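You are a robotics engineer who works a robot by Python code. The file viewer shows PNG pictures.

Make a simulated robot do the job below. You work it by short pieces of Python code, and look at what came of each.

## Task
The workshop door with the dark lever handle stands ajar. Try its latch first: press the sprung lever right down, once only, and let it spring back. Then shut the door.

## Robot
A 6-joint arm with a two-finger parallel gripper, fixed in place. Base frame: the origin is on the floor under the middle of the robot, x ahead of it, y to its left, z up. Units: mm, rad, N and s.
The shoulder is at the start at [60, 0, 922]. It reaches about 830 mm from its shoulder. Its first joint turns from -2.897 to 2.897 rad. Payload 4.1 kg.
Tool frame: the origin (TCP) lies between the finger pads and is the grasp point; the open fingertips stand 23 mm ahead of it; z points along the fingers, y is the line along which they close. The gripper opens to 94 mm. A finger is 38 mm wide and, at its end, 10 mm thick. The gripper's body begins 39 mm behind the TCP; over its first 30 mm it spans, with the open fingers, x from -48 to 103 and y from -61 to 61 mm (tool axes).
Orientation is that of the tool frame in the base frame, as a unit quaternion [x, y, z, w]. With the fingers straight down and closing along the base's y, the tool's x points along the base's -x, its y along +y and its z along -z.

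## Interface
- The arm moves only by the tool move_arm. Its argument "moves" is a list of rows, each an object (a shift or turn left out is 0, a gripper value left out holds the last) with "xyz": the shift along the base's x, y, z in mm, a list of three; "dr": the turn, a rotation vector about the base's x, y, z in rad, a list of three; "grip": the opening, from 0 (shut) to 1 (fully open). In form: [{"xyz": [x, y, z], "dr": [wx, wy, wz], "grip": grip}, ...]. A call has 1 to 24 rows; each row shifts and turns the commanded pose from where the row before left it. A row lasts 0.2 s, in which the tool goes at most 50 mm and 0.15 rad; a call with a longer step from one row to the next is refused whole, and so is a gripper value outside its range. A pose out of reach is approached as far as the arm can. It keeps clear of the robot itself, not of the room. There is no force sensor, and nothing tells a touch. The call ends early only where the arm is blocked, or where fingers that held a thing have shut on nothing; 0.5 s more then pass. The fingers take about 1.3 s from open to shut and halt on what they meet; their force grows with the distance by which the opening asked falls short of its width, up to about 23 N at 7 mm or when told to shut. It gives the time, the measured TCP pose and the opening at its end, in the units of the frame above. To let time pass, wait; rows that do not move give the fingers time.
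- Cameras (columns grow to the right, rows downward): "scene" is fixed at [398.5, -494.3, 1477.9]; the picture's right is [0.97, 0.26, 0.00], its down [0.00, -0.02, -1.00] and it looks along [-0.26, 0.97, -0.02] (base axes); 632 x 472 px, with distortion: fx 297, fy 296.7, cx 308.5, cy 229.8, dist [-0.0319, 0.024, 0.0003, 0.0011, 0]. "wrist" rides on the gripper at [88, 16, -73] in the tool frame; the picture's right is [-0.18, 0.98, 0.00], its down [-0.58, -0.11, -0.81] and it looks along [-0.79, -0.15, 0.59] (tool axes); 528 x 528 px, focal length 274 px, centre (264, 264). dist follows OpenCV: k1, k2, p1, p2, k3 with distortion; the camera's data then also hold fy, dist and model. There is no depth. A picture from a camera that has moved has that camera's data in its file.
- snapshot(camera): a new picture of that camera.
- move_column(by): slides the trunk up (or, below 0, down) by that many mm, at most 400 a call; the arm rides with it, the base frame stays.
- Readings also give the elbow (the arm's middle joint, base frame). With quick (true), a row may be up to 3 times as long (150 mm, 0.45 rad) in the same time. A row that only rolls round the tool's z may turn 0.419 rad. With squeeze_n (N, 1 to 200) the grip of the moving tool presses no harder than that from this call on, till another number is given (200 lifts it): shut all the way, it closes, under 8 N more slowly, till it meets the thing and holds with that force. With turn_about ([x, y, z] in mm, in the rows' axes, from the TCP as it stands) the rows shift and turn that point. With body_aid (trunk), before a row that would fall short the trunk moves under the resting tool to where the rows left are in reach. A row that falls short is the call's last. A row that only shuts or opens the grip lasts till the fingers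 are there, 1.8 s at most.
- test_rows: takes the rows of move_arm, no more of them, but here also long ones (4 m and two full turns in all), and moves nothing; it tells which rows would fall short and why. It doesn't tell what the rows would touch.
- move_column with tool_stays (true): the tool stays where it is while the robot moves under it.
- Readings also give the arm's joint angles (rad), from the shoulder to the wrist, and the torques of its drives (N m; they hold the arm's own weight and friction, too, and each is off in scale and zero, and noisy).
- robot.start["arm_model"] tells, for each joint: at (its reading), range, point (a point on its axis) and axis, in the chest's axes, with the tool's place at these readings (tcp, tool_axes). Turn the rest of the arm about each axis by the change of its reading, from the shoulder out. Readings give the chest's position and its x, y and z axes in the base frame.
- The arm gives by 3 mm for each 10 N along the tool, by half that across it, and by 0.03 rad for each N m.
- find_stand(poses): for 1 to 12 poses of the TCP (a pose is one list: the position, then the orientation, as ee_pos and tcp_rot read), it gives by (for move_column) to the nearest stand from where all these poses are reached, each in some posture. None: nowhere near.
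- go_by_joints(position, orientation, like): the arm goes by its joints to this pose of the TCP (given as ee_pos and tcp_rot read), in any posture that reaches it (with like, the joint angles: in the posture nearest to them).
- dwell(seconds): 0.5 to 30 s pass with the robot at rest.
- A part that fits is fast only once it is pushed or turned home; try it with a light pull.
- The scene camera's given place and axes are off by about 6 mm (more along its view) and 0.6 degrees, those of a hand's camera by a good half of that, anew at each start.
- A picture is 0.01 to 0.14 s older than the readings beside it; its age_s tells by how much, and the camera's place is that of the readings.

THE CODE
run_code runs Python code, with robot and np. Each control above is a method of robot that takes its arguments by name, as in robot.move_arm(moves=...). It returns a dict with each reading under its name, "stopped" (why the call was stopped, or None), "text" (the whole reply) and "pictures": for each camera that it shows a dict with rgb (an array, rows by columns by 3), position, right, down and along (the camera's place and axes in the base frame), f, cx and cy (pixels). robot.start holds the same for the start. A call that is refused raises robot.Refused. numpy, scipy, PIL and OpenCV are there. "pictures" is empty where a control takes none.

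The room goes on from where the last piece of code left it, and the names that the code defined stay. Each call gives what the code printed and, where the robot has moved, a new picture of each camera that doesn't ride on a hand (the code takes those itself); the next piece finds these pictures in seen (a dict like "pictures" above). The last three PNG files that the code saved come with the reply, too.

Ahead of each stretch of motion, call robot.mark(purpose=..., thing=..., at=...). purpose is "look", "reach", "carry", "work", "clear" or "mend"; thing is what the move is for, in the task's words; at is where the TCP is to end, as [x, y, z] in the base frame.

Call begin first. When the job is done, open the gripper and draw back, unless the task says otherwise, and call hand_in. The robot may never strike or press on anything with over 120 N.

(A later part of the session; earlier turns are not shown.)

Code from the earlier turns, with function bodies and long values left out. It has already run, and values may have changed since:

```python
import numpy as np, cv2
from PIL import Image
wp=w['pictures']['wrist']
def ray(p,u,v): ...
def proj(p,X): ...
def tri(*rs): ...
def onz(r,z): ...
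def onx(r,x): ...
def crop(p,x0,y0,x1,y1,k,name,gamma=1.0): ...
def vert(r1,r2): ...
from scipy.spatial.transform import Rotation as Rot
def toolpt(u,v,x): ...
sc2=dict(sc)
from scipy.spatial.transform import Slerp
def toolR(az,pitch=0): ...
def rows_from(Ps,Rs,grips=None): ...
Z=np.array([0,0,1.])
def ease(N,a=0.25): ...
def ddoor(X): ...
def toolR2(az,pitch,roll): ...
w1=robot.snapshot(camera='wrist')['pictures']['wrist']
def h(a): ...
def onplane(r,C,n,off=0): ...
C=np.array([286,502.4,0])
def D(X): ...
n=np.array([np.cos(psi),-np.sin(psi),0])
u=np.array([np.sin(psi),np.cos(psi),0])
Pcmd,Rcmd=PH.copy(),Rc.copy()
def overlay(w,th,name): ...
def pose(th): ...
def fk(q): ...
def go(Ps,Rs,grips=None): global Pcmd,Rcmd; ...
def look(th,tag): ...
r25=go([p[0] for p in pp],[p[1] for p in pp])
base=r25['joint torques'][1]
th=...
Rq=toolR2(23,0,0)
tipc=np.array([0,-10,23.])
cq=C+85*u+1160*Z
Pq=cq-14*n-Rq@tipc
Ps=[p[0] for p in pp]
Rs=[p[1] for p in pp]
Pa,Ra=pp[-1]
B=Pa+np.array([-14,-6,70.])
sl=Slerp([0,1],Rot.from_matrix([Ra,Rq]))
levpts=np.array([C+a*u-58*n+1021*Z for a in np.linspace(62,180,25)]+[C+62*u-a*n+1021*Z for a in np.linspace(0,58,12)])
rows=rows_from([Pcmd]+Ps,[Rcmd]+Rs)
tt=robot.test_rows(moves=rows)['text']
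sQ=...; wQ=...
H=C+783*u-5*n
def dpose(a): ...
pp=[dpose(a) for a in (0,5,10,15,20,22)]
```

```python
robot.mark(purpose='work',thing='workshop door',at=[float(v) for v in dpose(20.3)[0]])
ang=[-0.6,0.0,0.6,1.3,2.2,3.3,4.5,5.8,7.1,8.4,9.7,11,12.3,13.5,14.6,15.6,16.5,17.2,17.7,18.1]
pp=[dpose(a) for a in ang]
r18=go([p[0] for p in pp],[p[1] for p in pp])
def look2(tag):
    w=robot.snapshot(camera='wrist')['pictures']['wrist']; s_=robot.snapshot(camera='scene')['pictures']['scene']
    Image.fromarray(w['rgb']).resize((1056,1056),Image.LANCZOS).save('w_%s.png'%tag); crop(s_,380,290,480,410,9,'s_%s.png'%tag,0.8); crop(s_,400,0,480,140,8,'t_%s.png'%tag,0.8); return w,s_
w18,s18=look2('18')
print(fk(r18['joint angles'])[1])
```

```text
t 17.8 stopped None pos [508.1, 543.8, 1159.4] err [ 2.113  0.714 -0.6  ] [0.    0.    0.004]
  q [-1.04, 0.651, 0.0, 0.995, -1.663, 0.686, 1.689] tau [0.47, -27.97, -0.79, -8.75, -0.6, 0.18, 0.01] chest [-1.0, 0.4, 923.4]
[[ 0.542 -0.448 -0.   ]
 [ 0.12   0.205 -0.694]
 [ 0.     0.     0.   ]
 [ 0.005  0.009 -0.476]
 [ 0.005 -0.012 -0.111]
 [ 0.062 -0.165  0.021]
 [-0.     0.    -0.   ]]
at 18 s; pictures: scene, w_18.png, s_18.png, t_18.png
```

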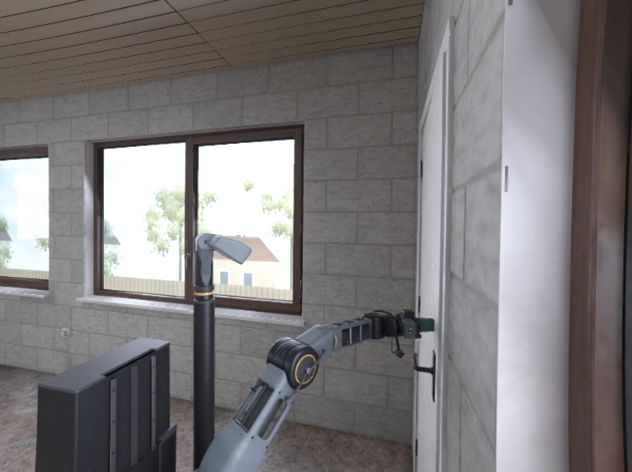

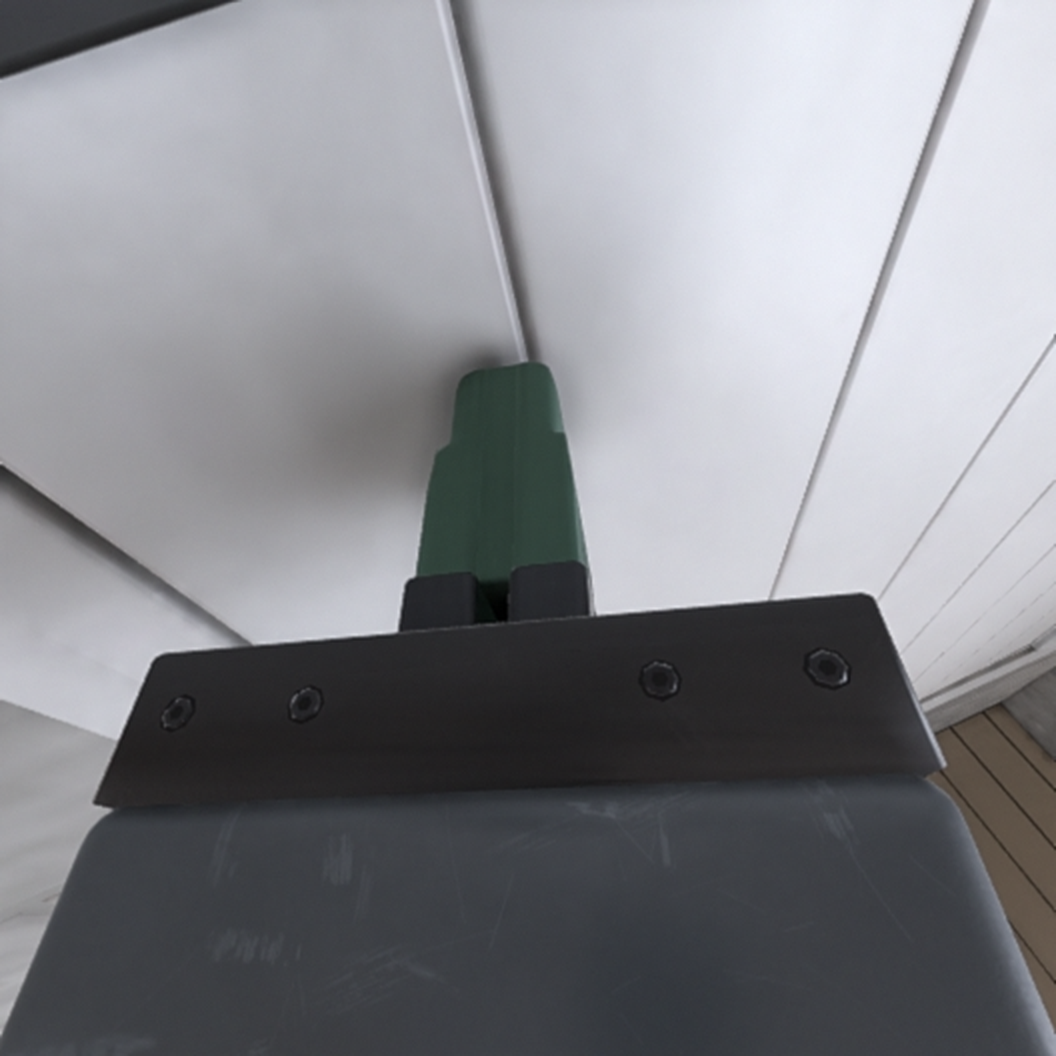

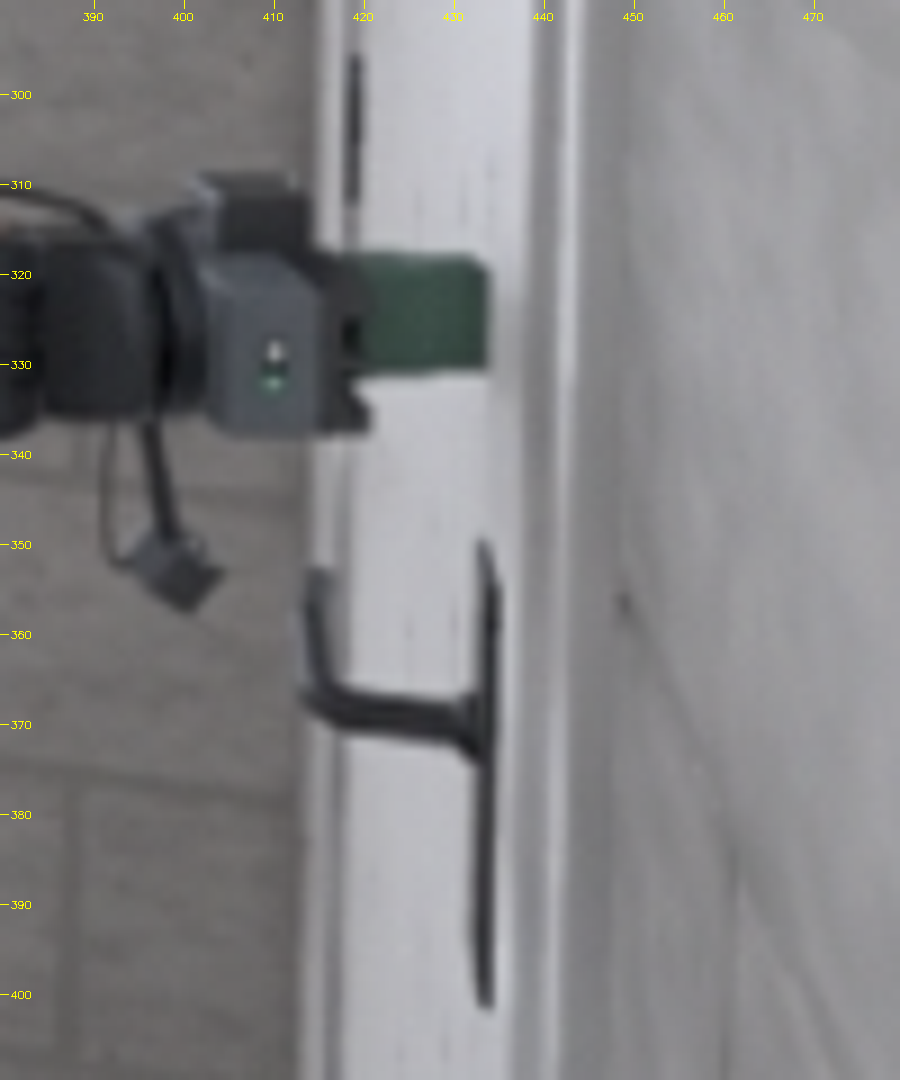

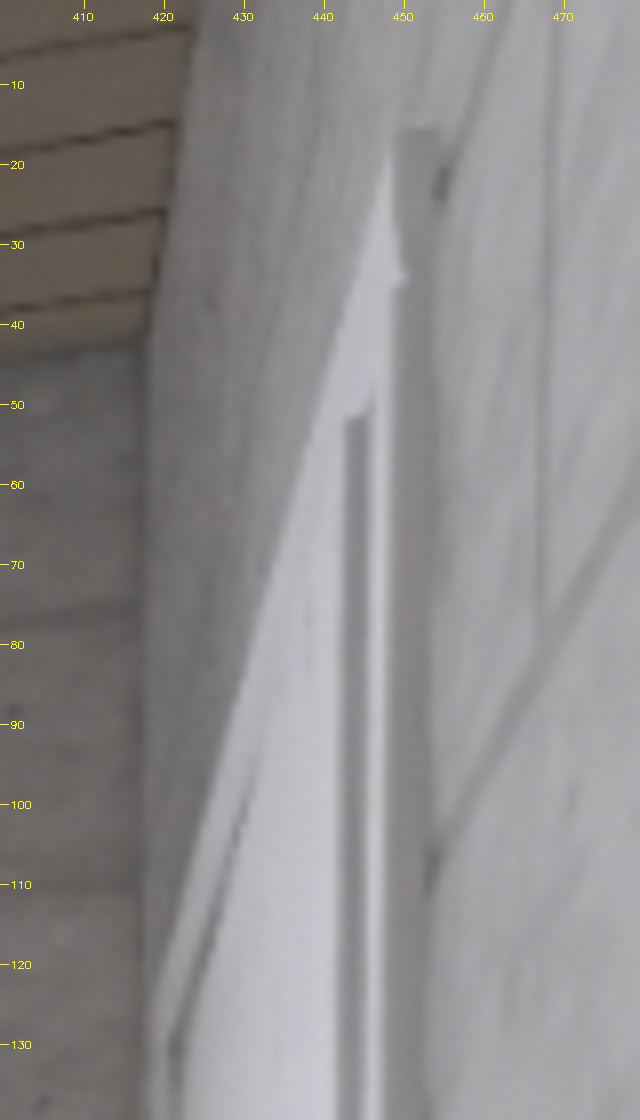

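```python
t0=np.array(r18['joint torques'])
def force(r):
    J=fk(r['joint angles'])[1];d=np.array(r['joint torques'])-t0
    return np.linalg.solve(J[[0,5]][:,:2],d[[0,5]])
a=18.1
while a<21.5:
    pp=[dpose(a+0.25),dpose(a+0.5)]; a+=0.5
    print('a',a)
    r=go([p[0] for p in pp],[p[1] for p in pp]); F=force(r);print('  F',F)
    if r['stopped'] or F[0]>18: break
wS,sS=look2('S')
```

```text
a 18.6
t 18.3 stopped None pos [508.7, 541.9, 1159.8] err [-3.378 -1.076 -0.2  ] [ 0.  0. -0.]
  q [-1.038, 0.661, 0.0, 0.979, -1.653, 0.693, 1.679] tau [2.8, -27.78, -0.52, -9.15, -0.9, 0.15, -0.02] chest [0.2, -0.6, 922.7]
  F [6.375 2.493]
a 19.1
t 18.9 stopped None pos [509.0, 542.0, 1159.8] err [-9.171 -0.92  -0.2  ] [-0.     0.001 -0.007]
  q [-1.037, 0.67, 0.0, 0.967, -1.644, 0.695, 1.67] tau [5.85, -27.83, -0.43, -11.23, -1.5, -0.22, -0.02] chest [-1.4, -0.7, 922.2]
  F [17.019  8.523]
a 19.6
t 19.6 stopped None pos [513.5, 543.1, 1159.1] err [-10.764   0.184  -0.9  ] [-0.     0.001 -0.006]
  q [-1.03, 0.682, 0.0, 0.946, -1.635, 0.688, 1.658] tau [7.82, -29.14, -0.46, -11.75, -1.78, -0.12, 0.01] chest [-1.7, -0.7, 922.3]
  F [21.577  9.538]
at 20 s; pictures: scene, w_S.png, s_S.png, t_S.png
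```

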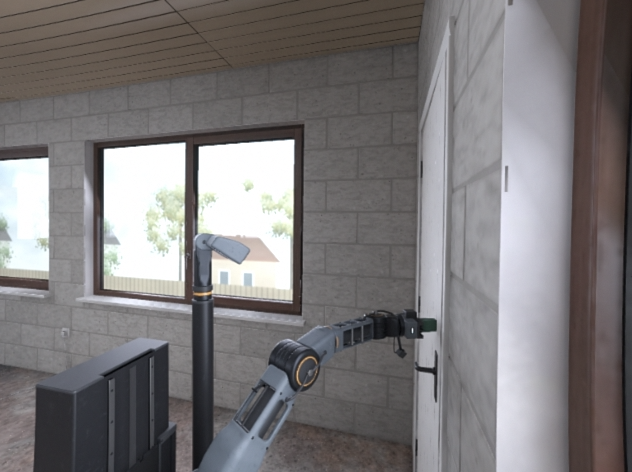

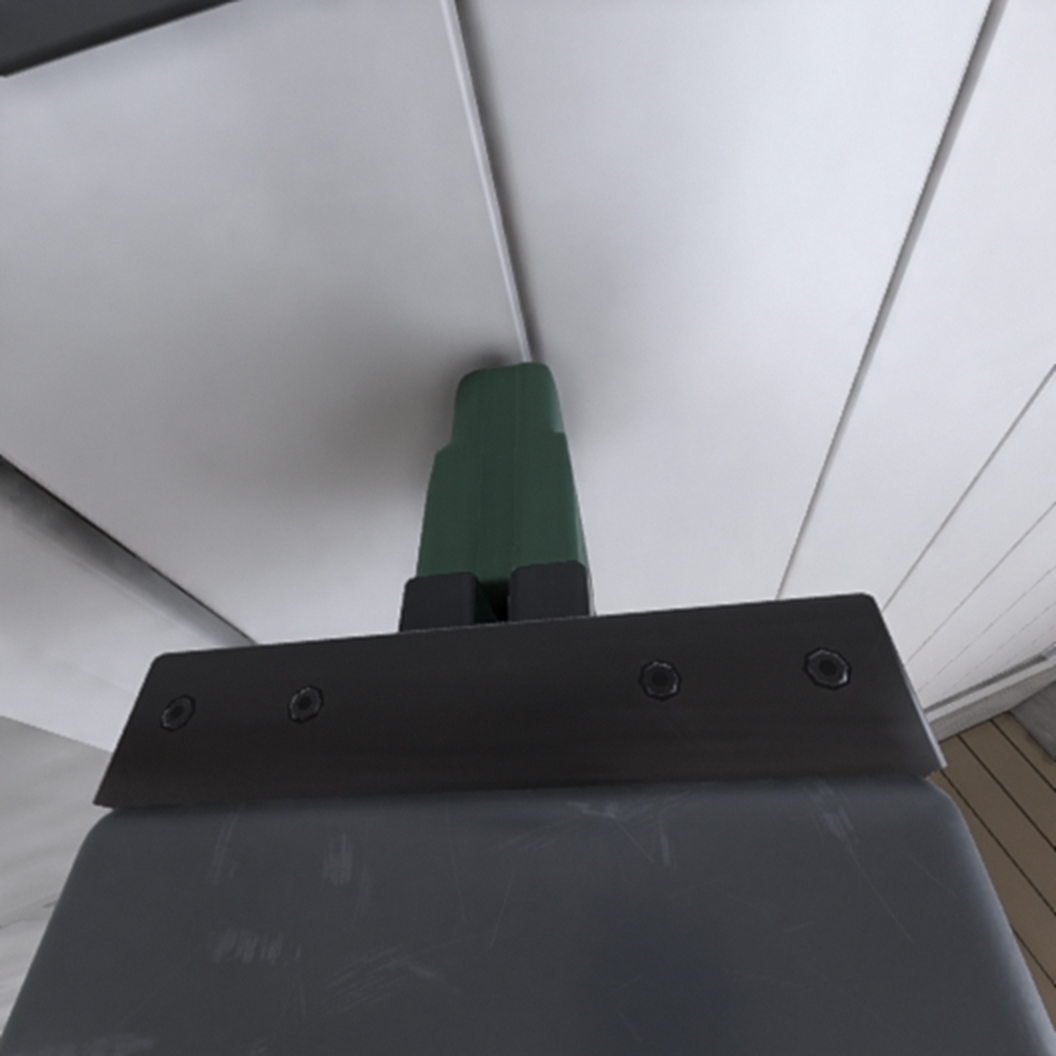

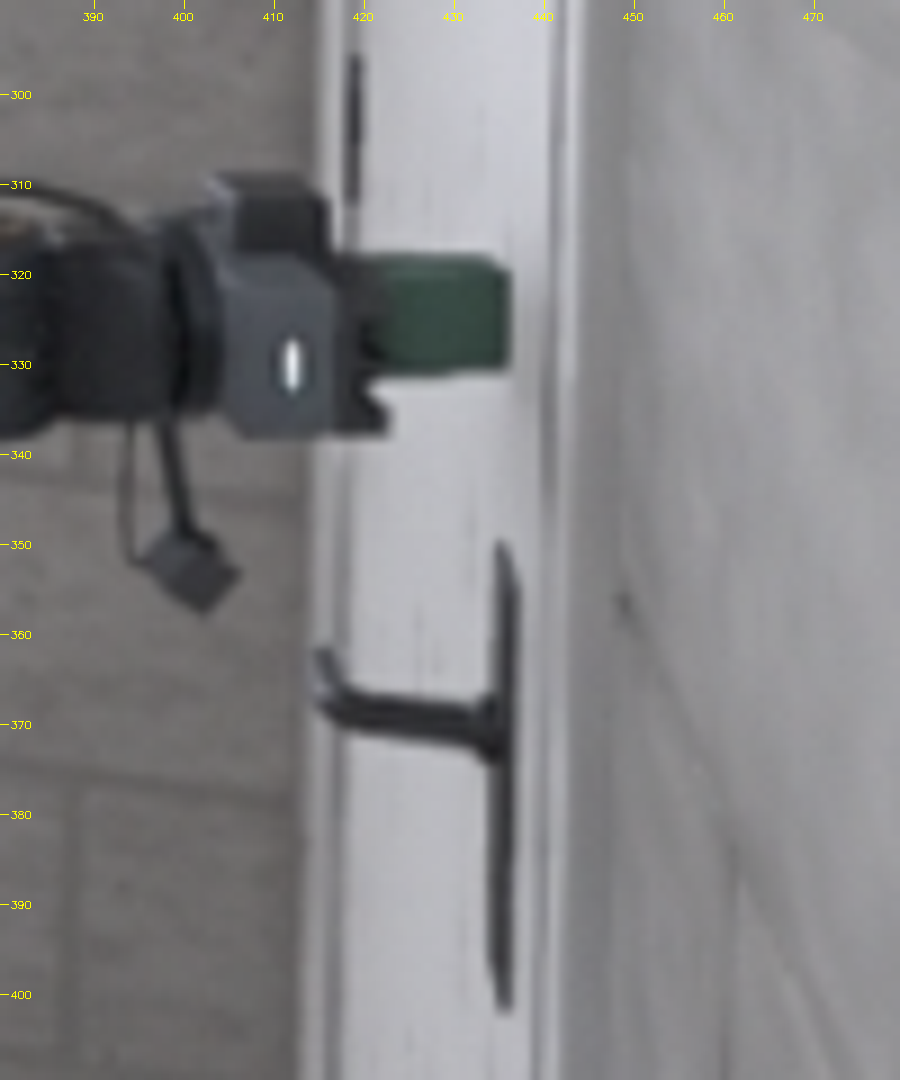

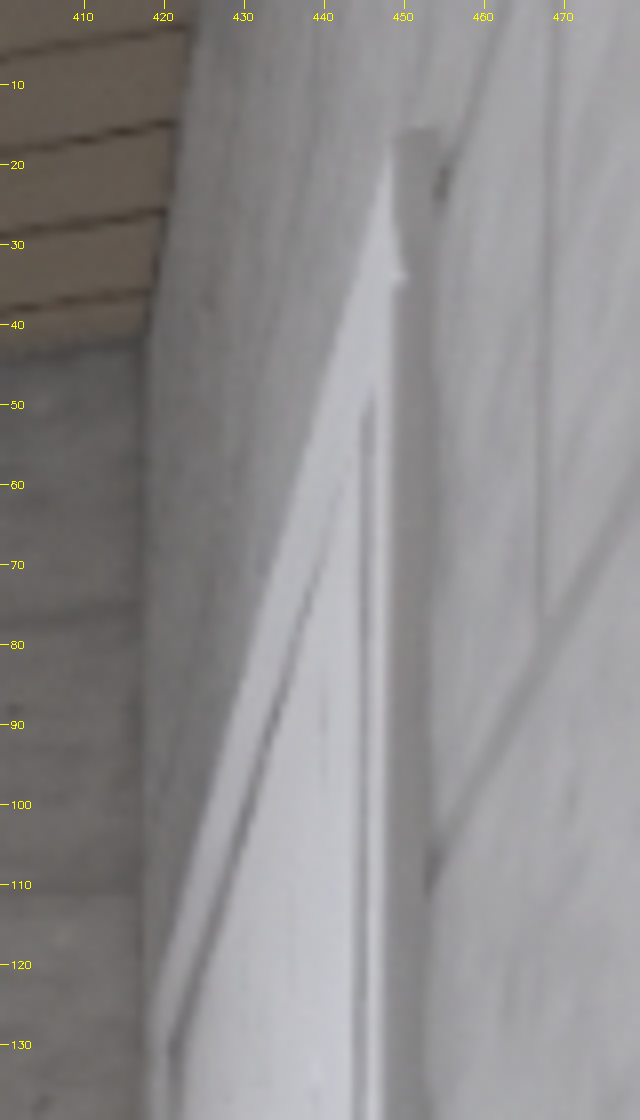

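```python
pp=[dpose(x) for x in (19.85,20.15,20.45,20.7)]; a=20.7
r=go([p[0] for p in pp],[p[1] for p in pp]); print('  F',force(r))
wS2,sS2=look2('S2')
```

```text
t 21.1 stopped stopped in row 4: the arm was blocked; the commanded pose is now the measured one pos [525.0, 546.1, 1158.7] err [-12.669   3.004  -1.3  ] [-0.001 -0.     0.004]
  q [-1.019, 0.714, 0.0, 0.894, -1.614, 0.67, 1.628] tau [6.55, -29.07, -0.63, -7.08, -0.47, 1.58, 0.08] chest [-0.4, 0.8, 923.2]
  F [ 5.74  -6.339]
at 21 s; pictures: scene, w_S2.png, s_S2.png, t_S2.png
```

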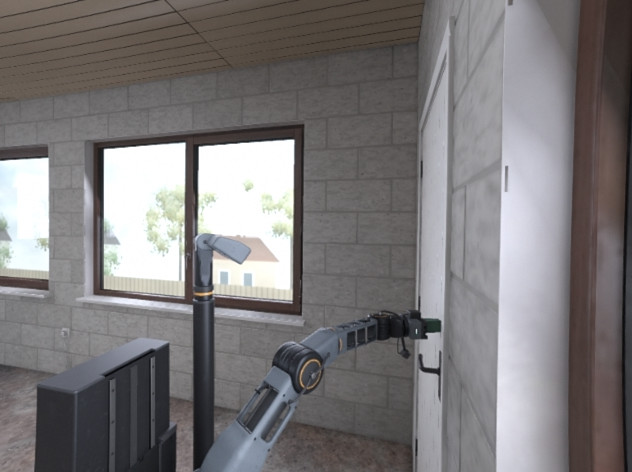

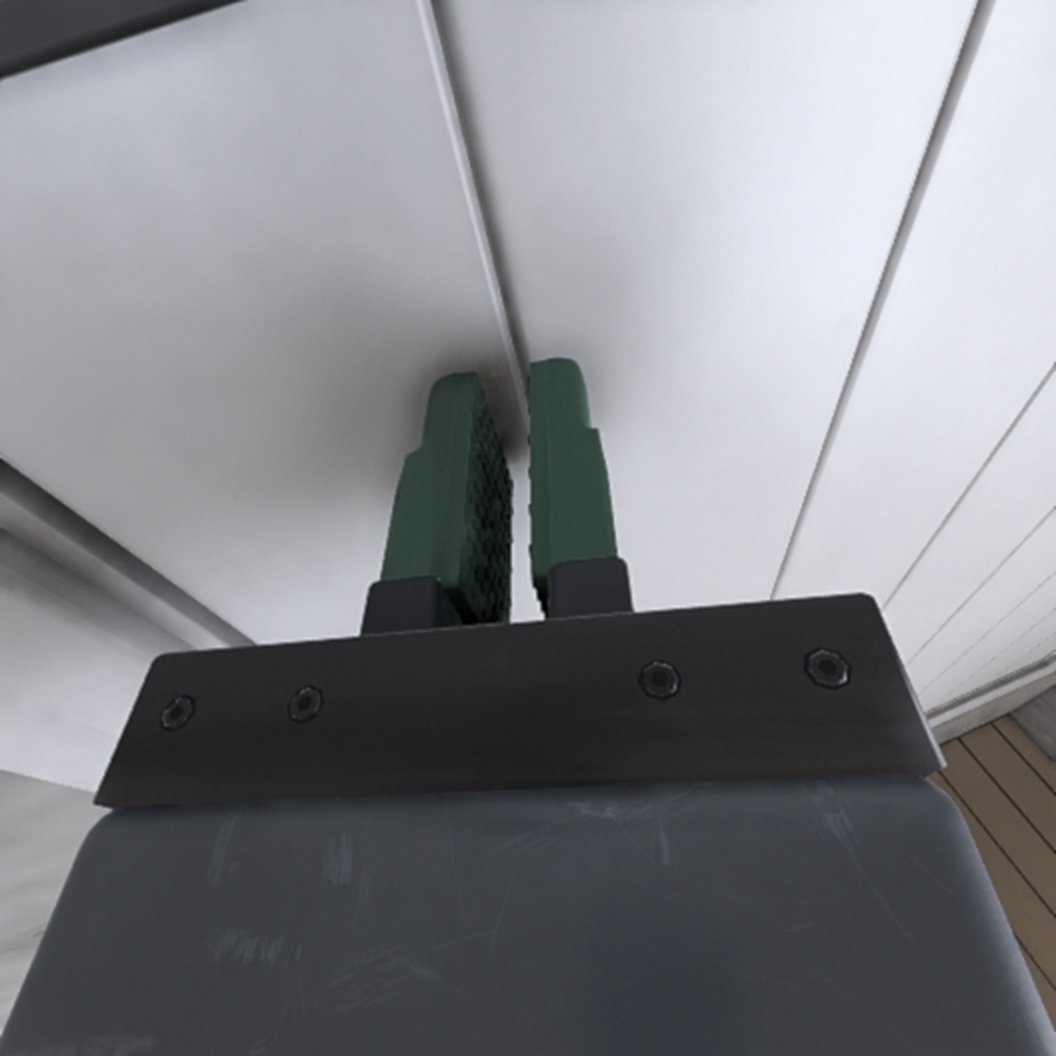

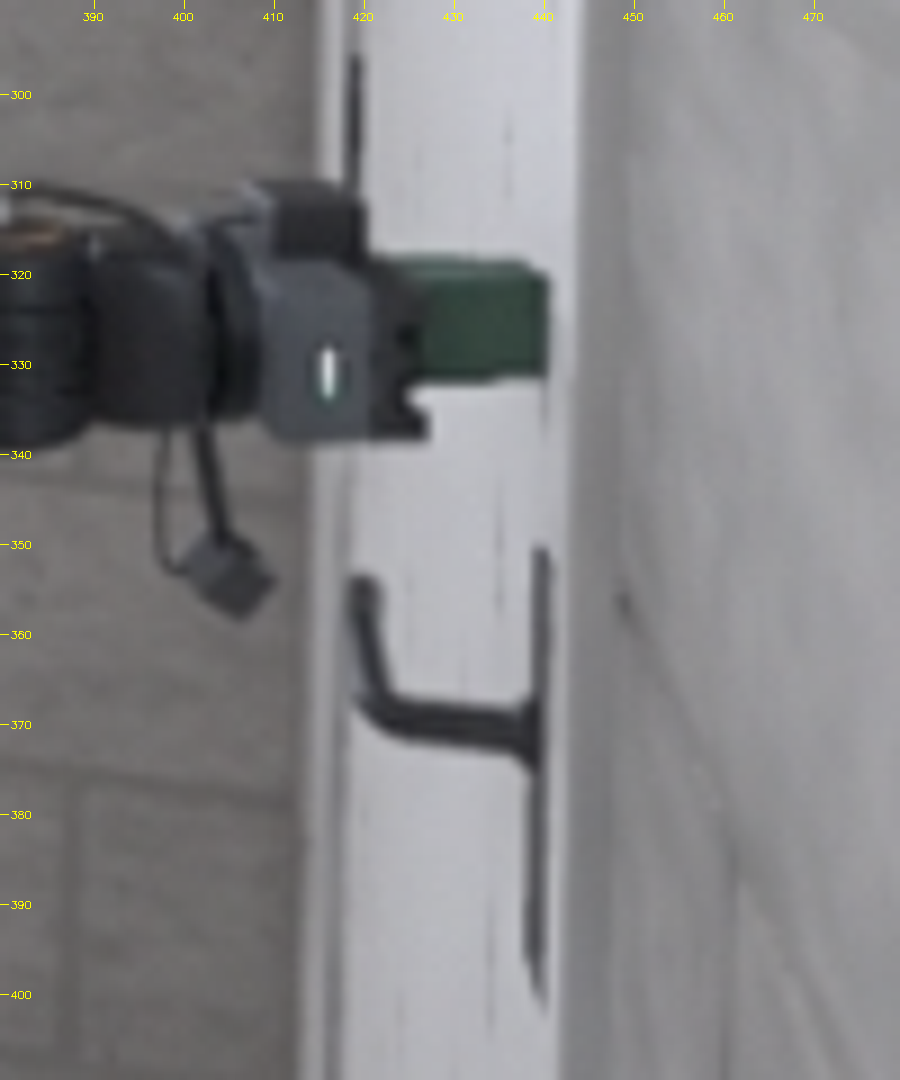

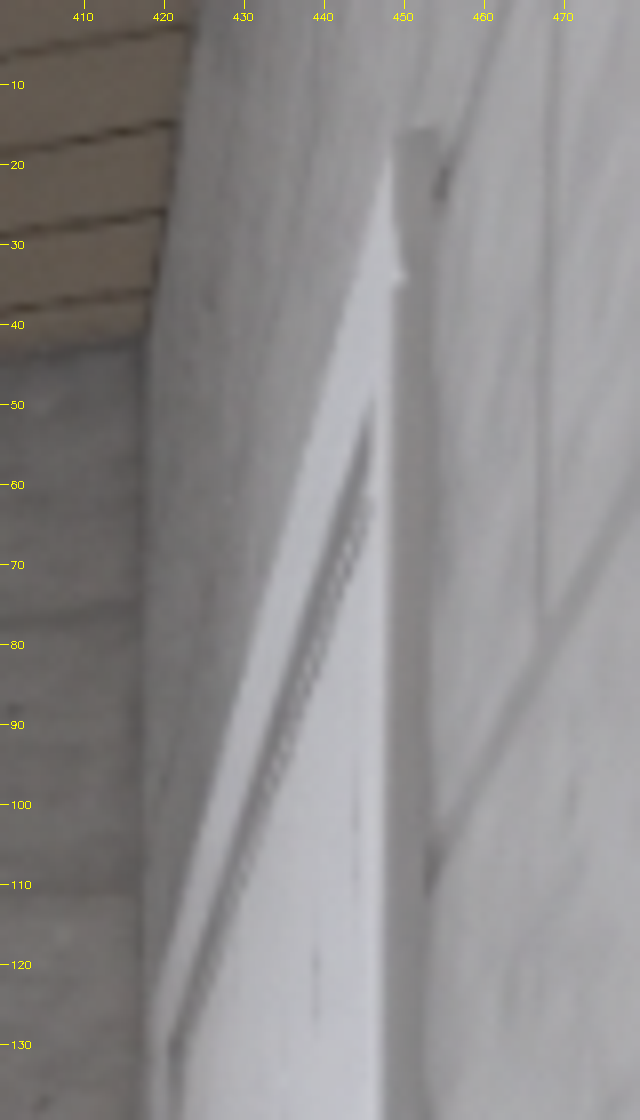

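```python
print(r['text'])
Pn=np.array(r['ee_pos']); back=-np.array([np.cos(np.radians(20)),np.sin(np.radians(20)),0])
steps=[8,18,26,28,28,22,14,6]
robot.mark(purpose='clear',thing='workshop door',at=[float(v) for v in Pn+back*sum(steps)])
rows=[{'xyz':[float(v) for v in back*d]} for d in steps]
for i,g in zip(range(2,8),(0.35,0.6,0.85,1,1,1)): rows[i]['grip']=g
rF=robot.move_arm(moves=rows);print(rF['text'])
wF,sF=look2('F')
def lev(p):
    g=p['rgb'][350:376,417:436].astype(float).mean(2); w=np.clip(np.median(g)-25-g,0,None); w[:,:1]=0
    yy,xx=np.mgrid[350:376,417:436]; m=yy<365
    return (w*xx*m).sum()/(w*m).sum(),(w*yy*m).sum()/(w*m).sum()
print('lever blade px, pushed',lev(sS2),'free',lev(sF))
```

```text
time: 21.1
ee_pos: [525.0, 546.1, 1158.7]
tcp_rot: [-0.124, 0.696, 0.123, 0.696]
grip_width: 12.3
joint angles: [-1.019, 0.714, 0.0, 0.894, -1.614, 0.67, 1.628]
joint torques: [6.55, -29.07, -0.63, -7.08, -0.47, 1.58, 0.08]
elbow: [184.4, 195.5, 1134.6]
joints allow a turn about the tool's z of: [1.396, -4.538]
trunk travel left (down, up): [-353.0, 237.0]
chest position: [-0.4, 0.8, 923.2]
chest axes: [[1.0, -0.0008, 0.0011], [0.0008, 1.0, -0.0011], [-0.0011, 0.0011, 1.0]]
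stopped in row 4: the arm was blocked; the commanded pose is now the measured one
time: 23.3
ee_pos: [388.6, 491.1, 1156.5]
tcp_rot: [-0.122, 0.699, 0.121, 0.694]
grip_width: 93.8
joint angles: [-1.213, 0.295, 0.0, 1.536, -1.777, 0.892, 1.901]
joint torques: [0.71, -21.14, -0.86, -8.19, -0.84, 0.5, -0.05]
elbow: [106.3, 118.8, 1213.8]
joints allow a turn about the tool's z of: [1.047, -4.887]
trunk travel left (down, up): [-353.0, 237.0]
chest position: [-0.2, -0.5, 922.7]
chest axes: [[1.0, 0.0, 0.0], [0.0, 1.0, -0.0002], [0.0, 0.0002, 1.0]]
lever blade px, pushed (np.float64(419.9141851651328), np.float64(358.9395415989894)) free (np.float64(419.9044484067115), np.float64(358.96415672290044))
at 23 s; pictures: scene, w_F.png, s_F.png, t_F.png
```

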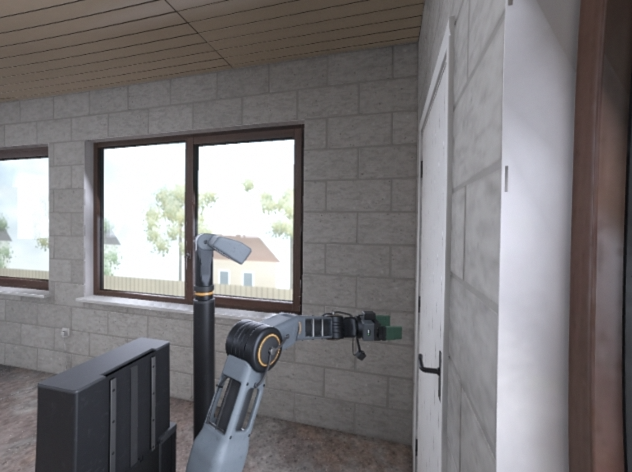

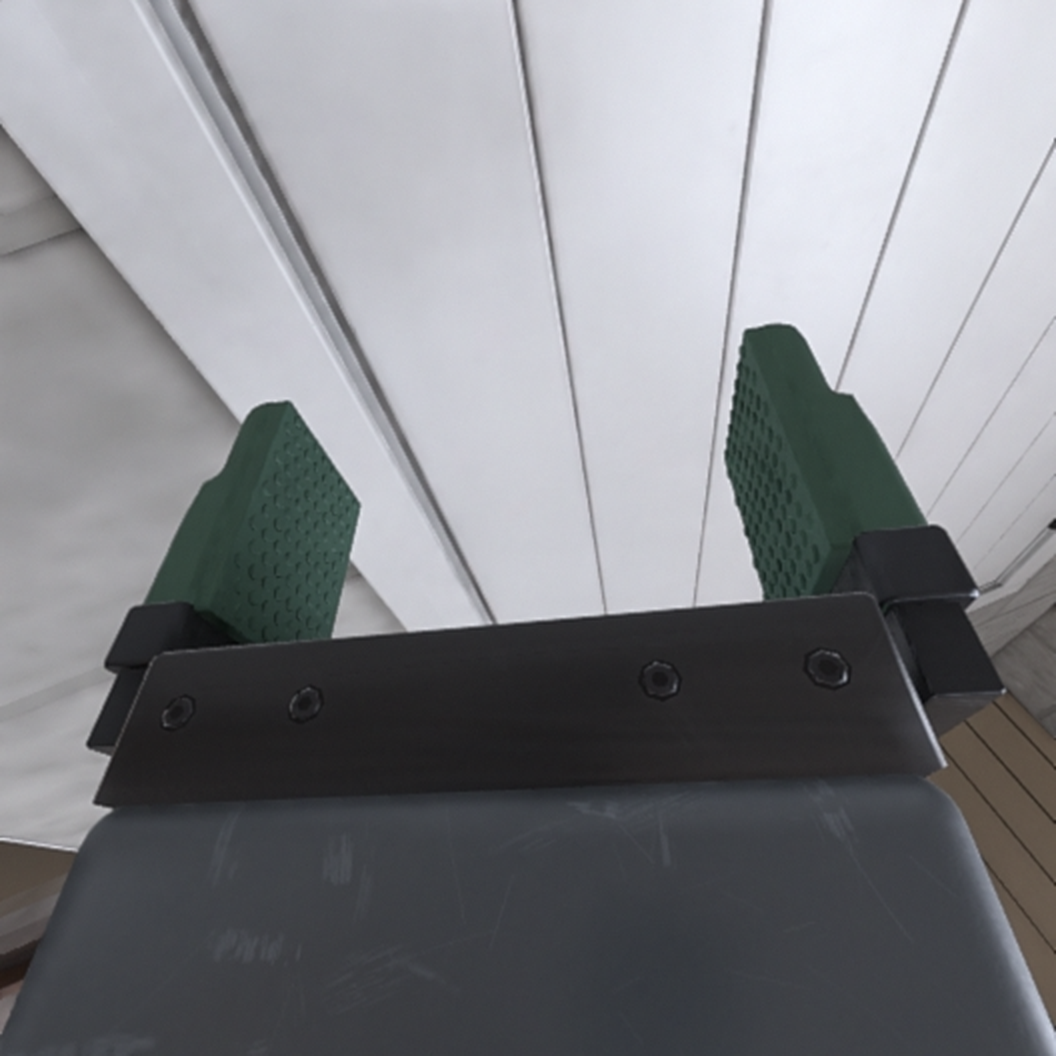

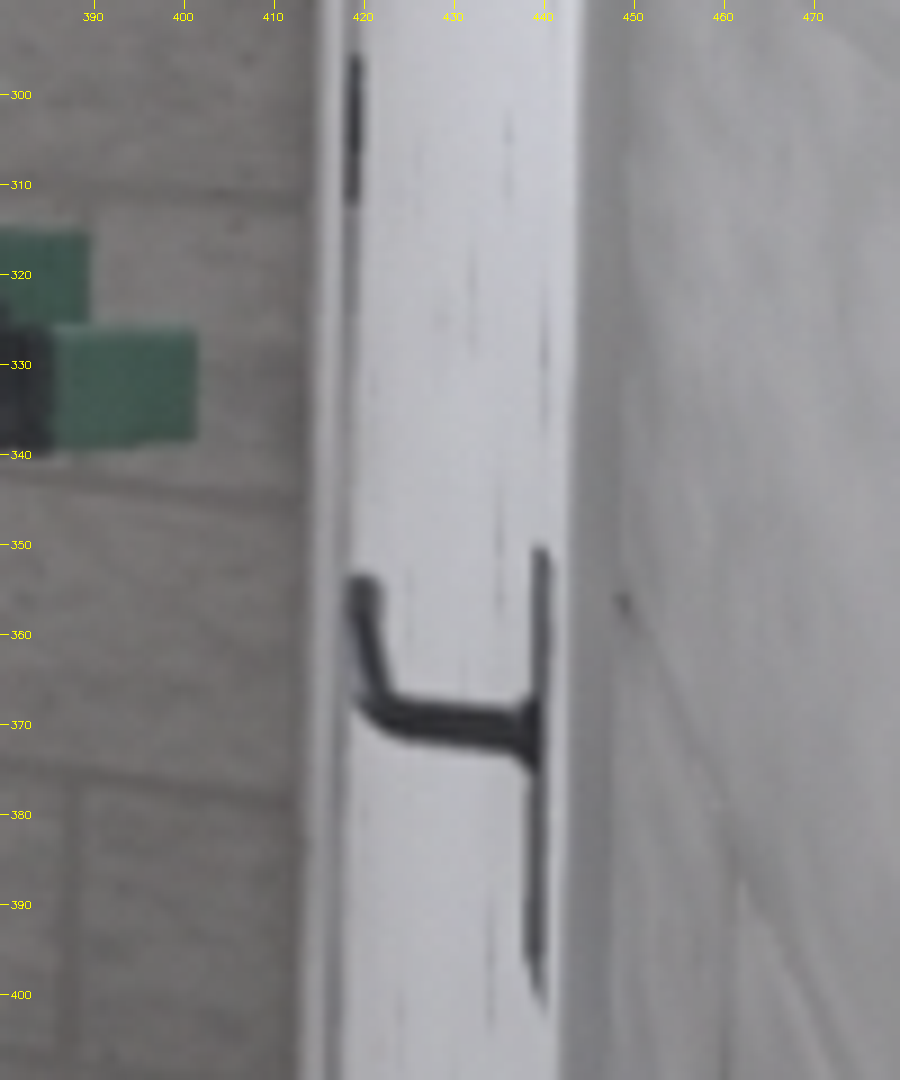

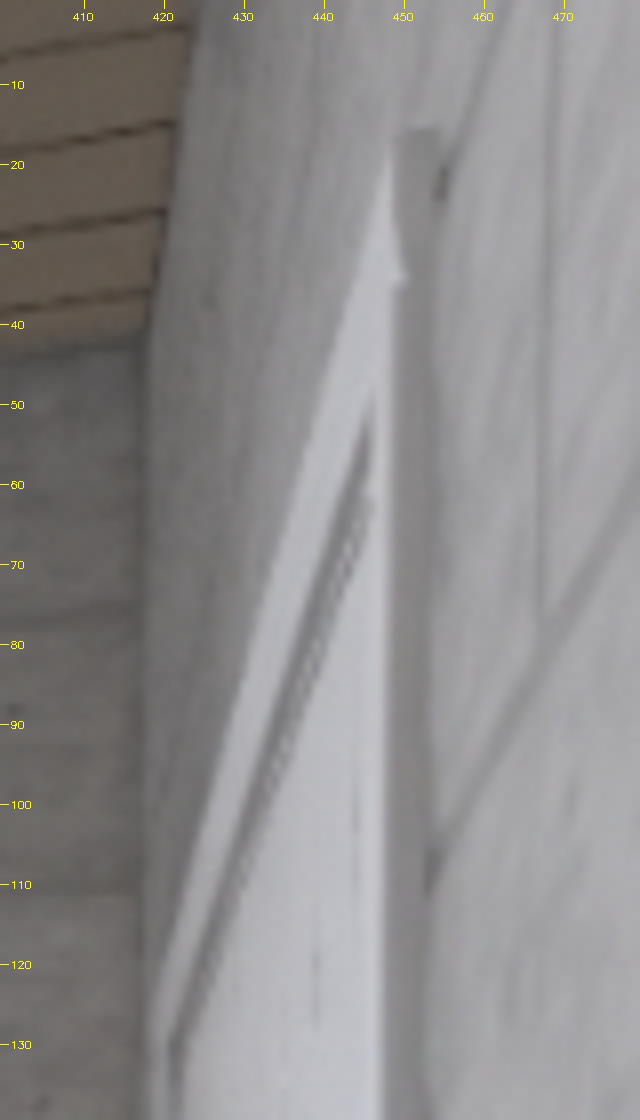

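Request:
hand_in()

```text
Handed in.
```

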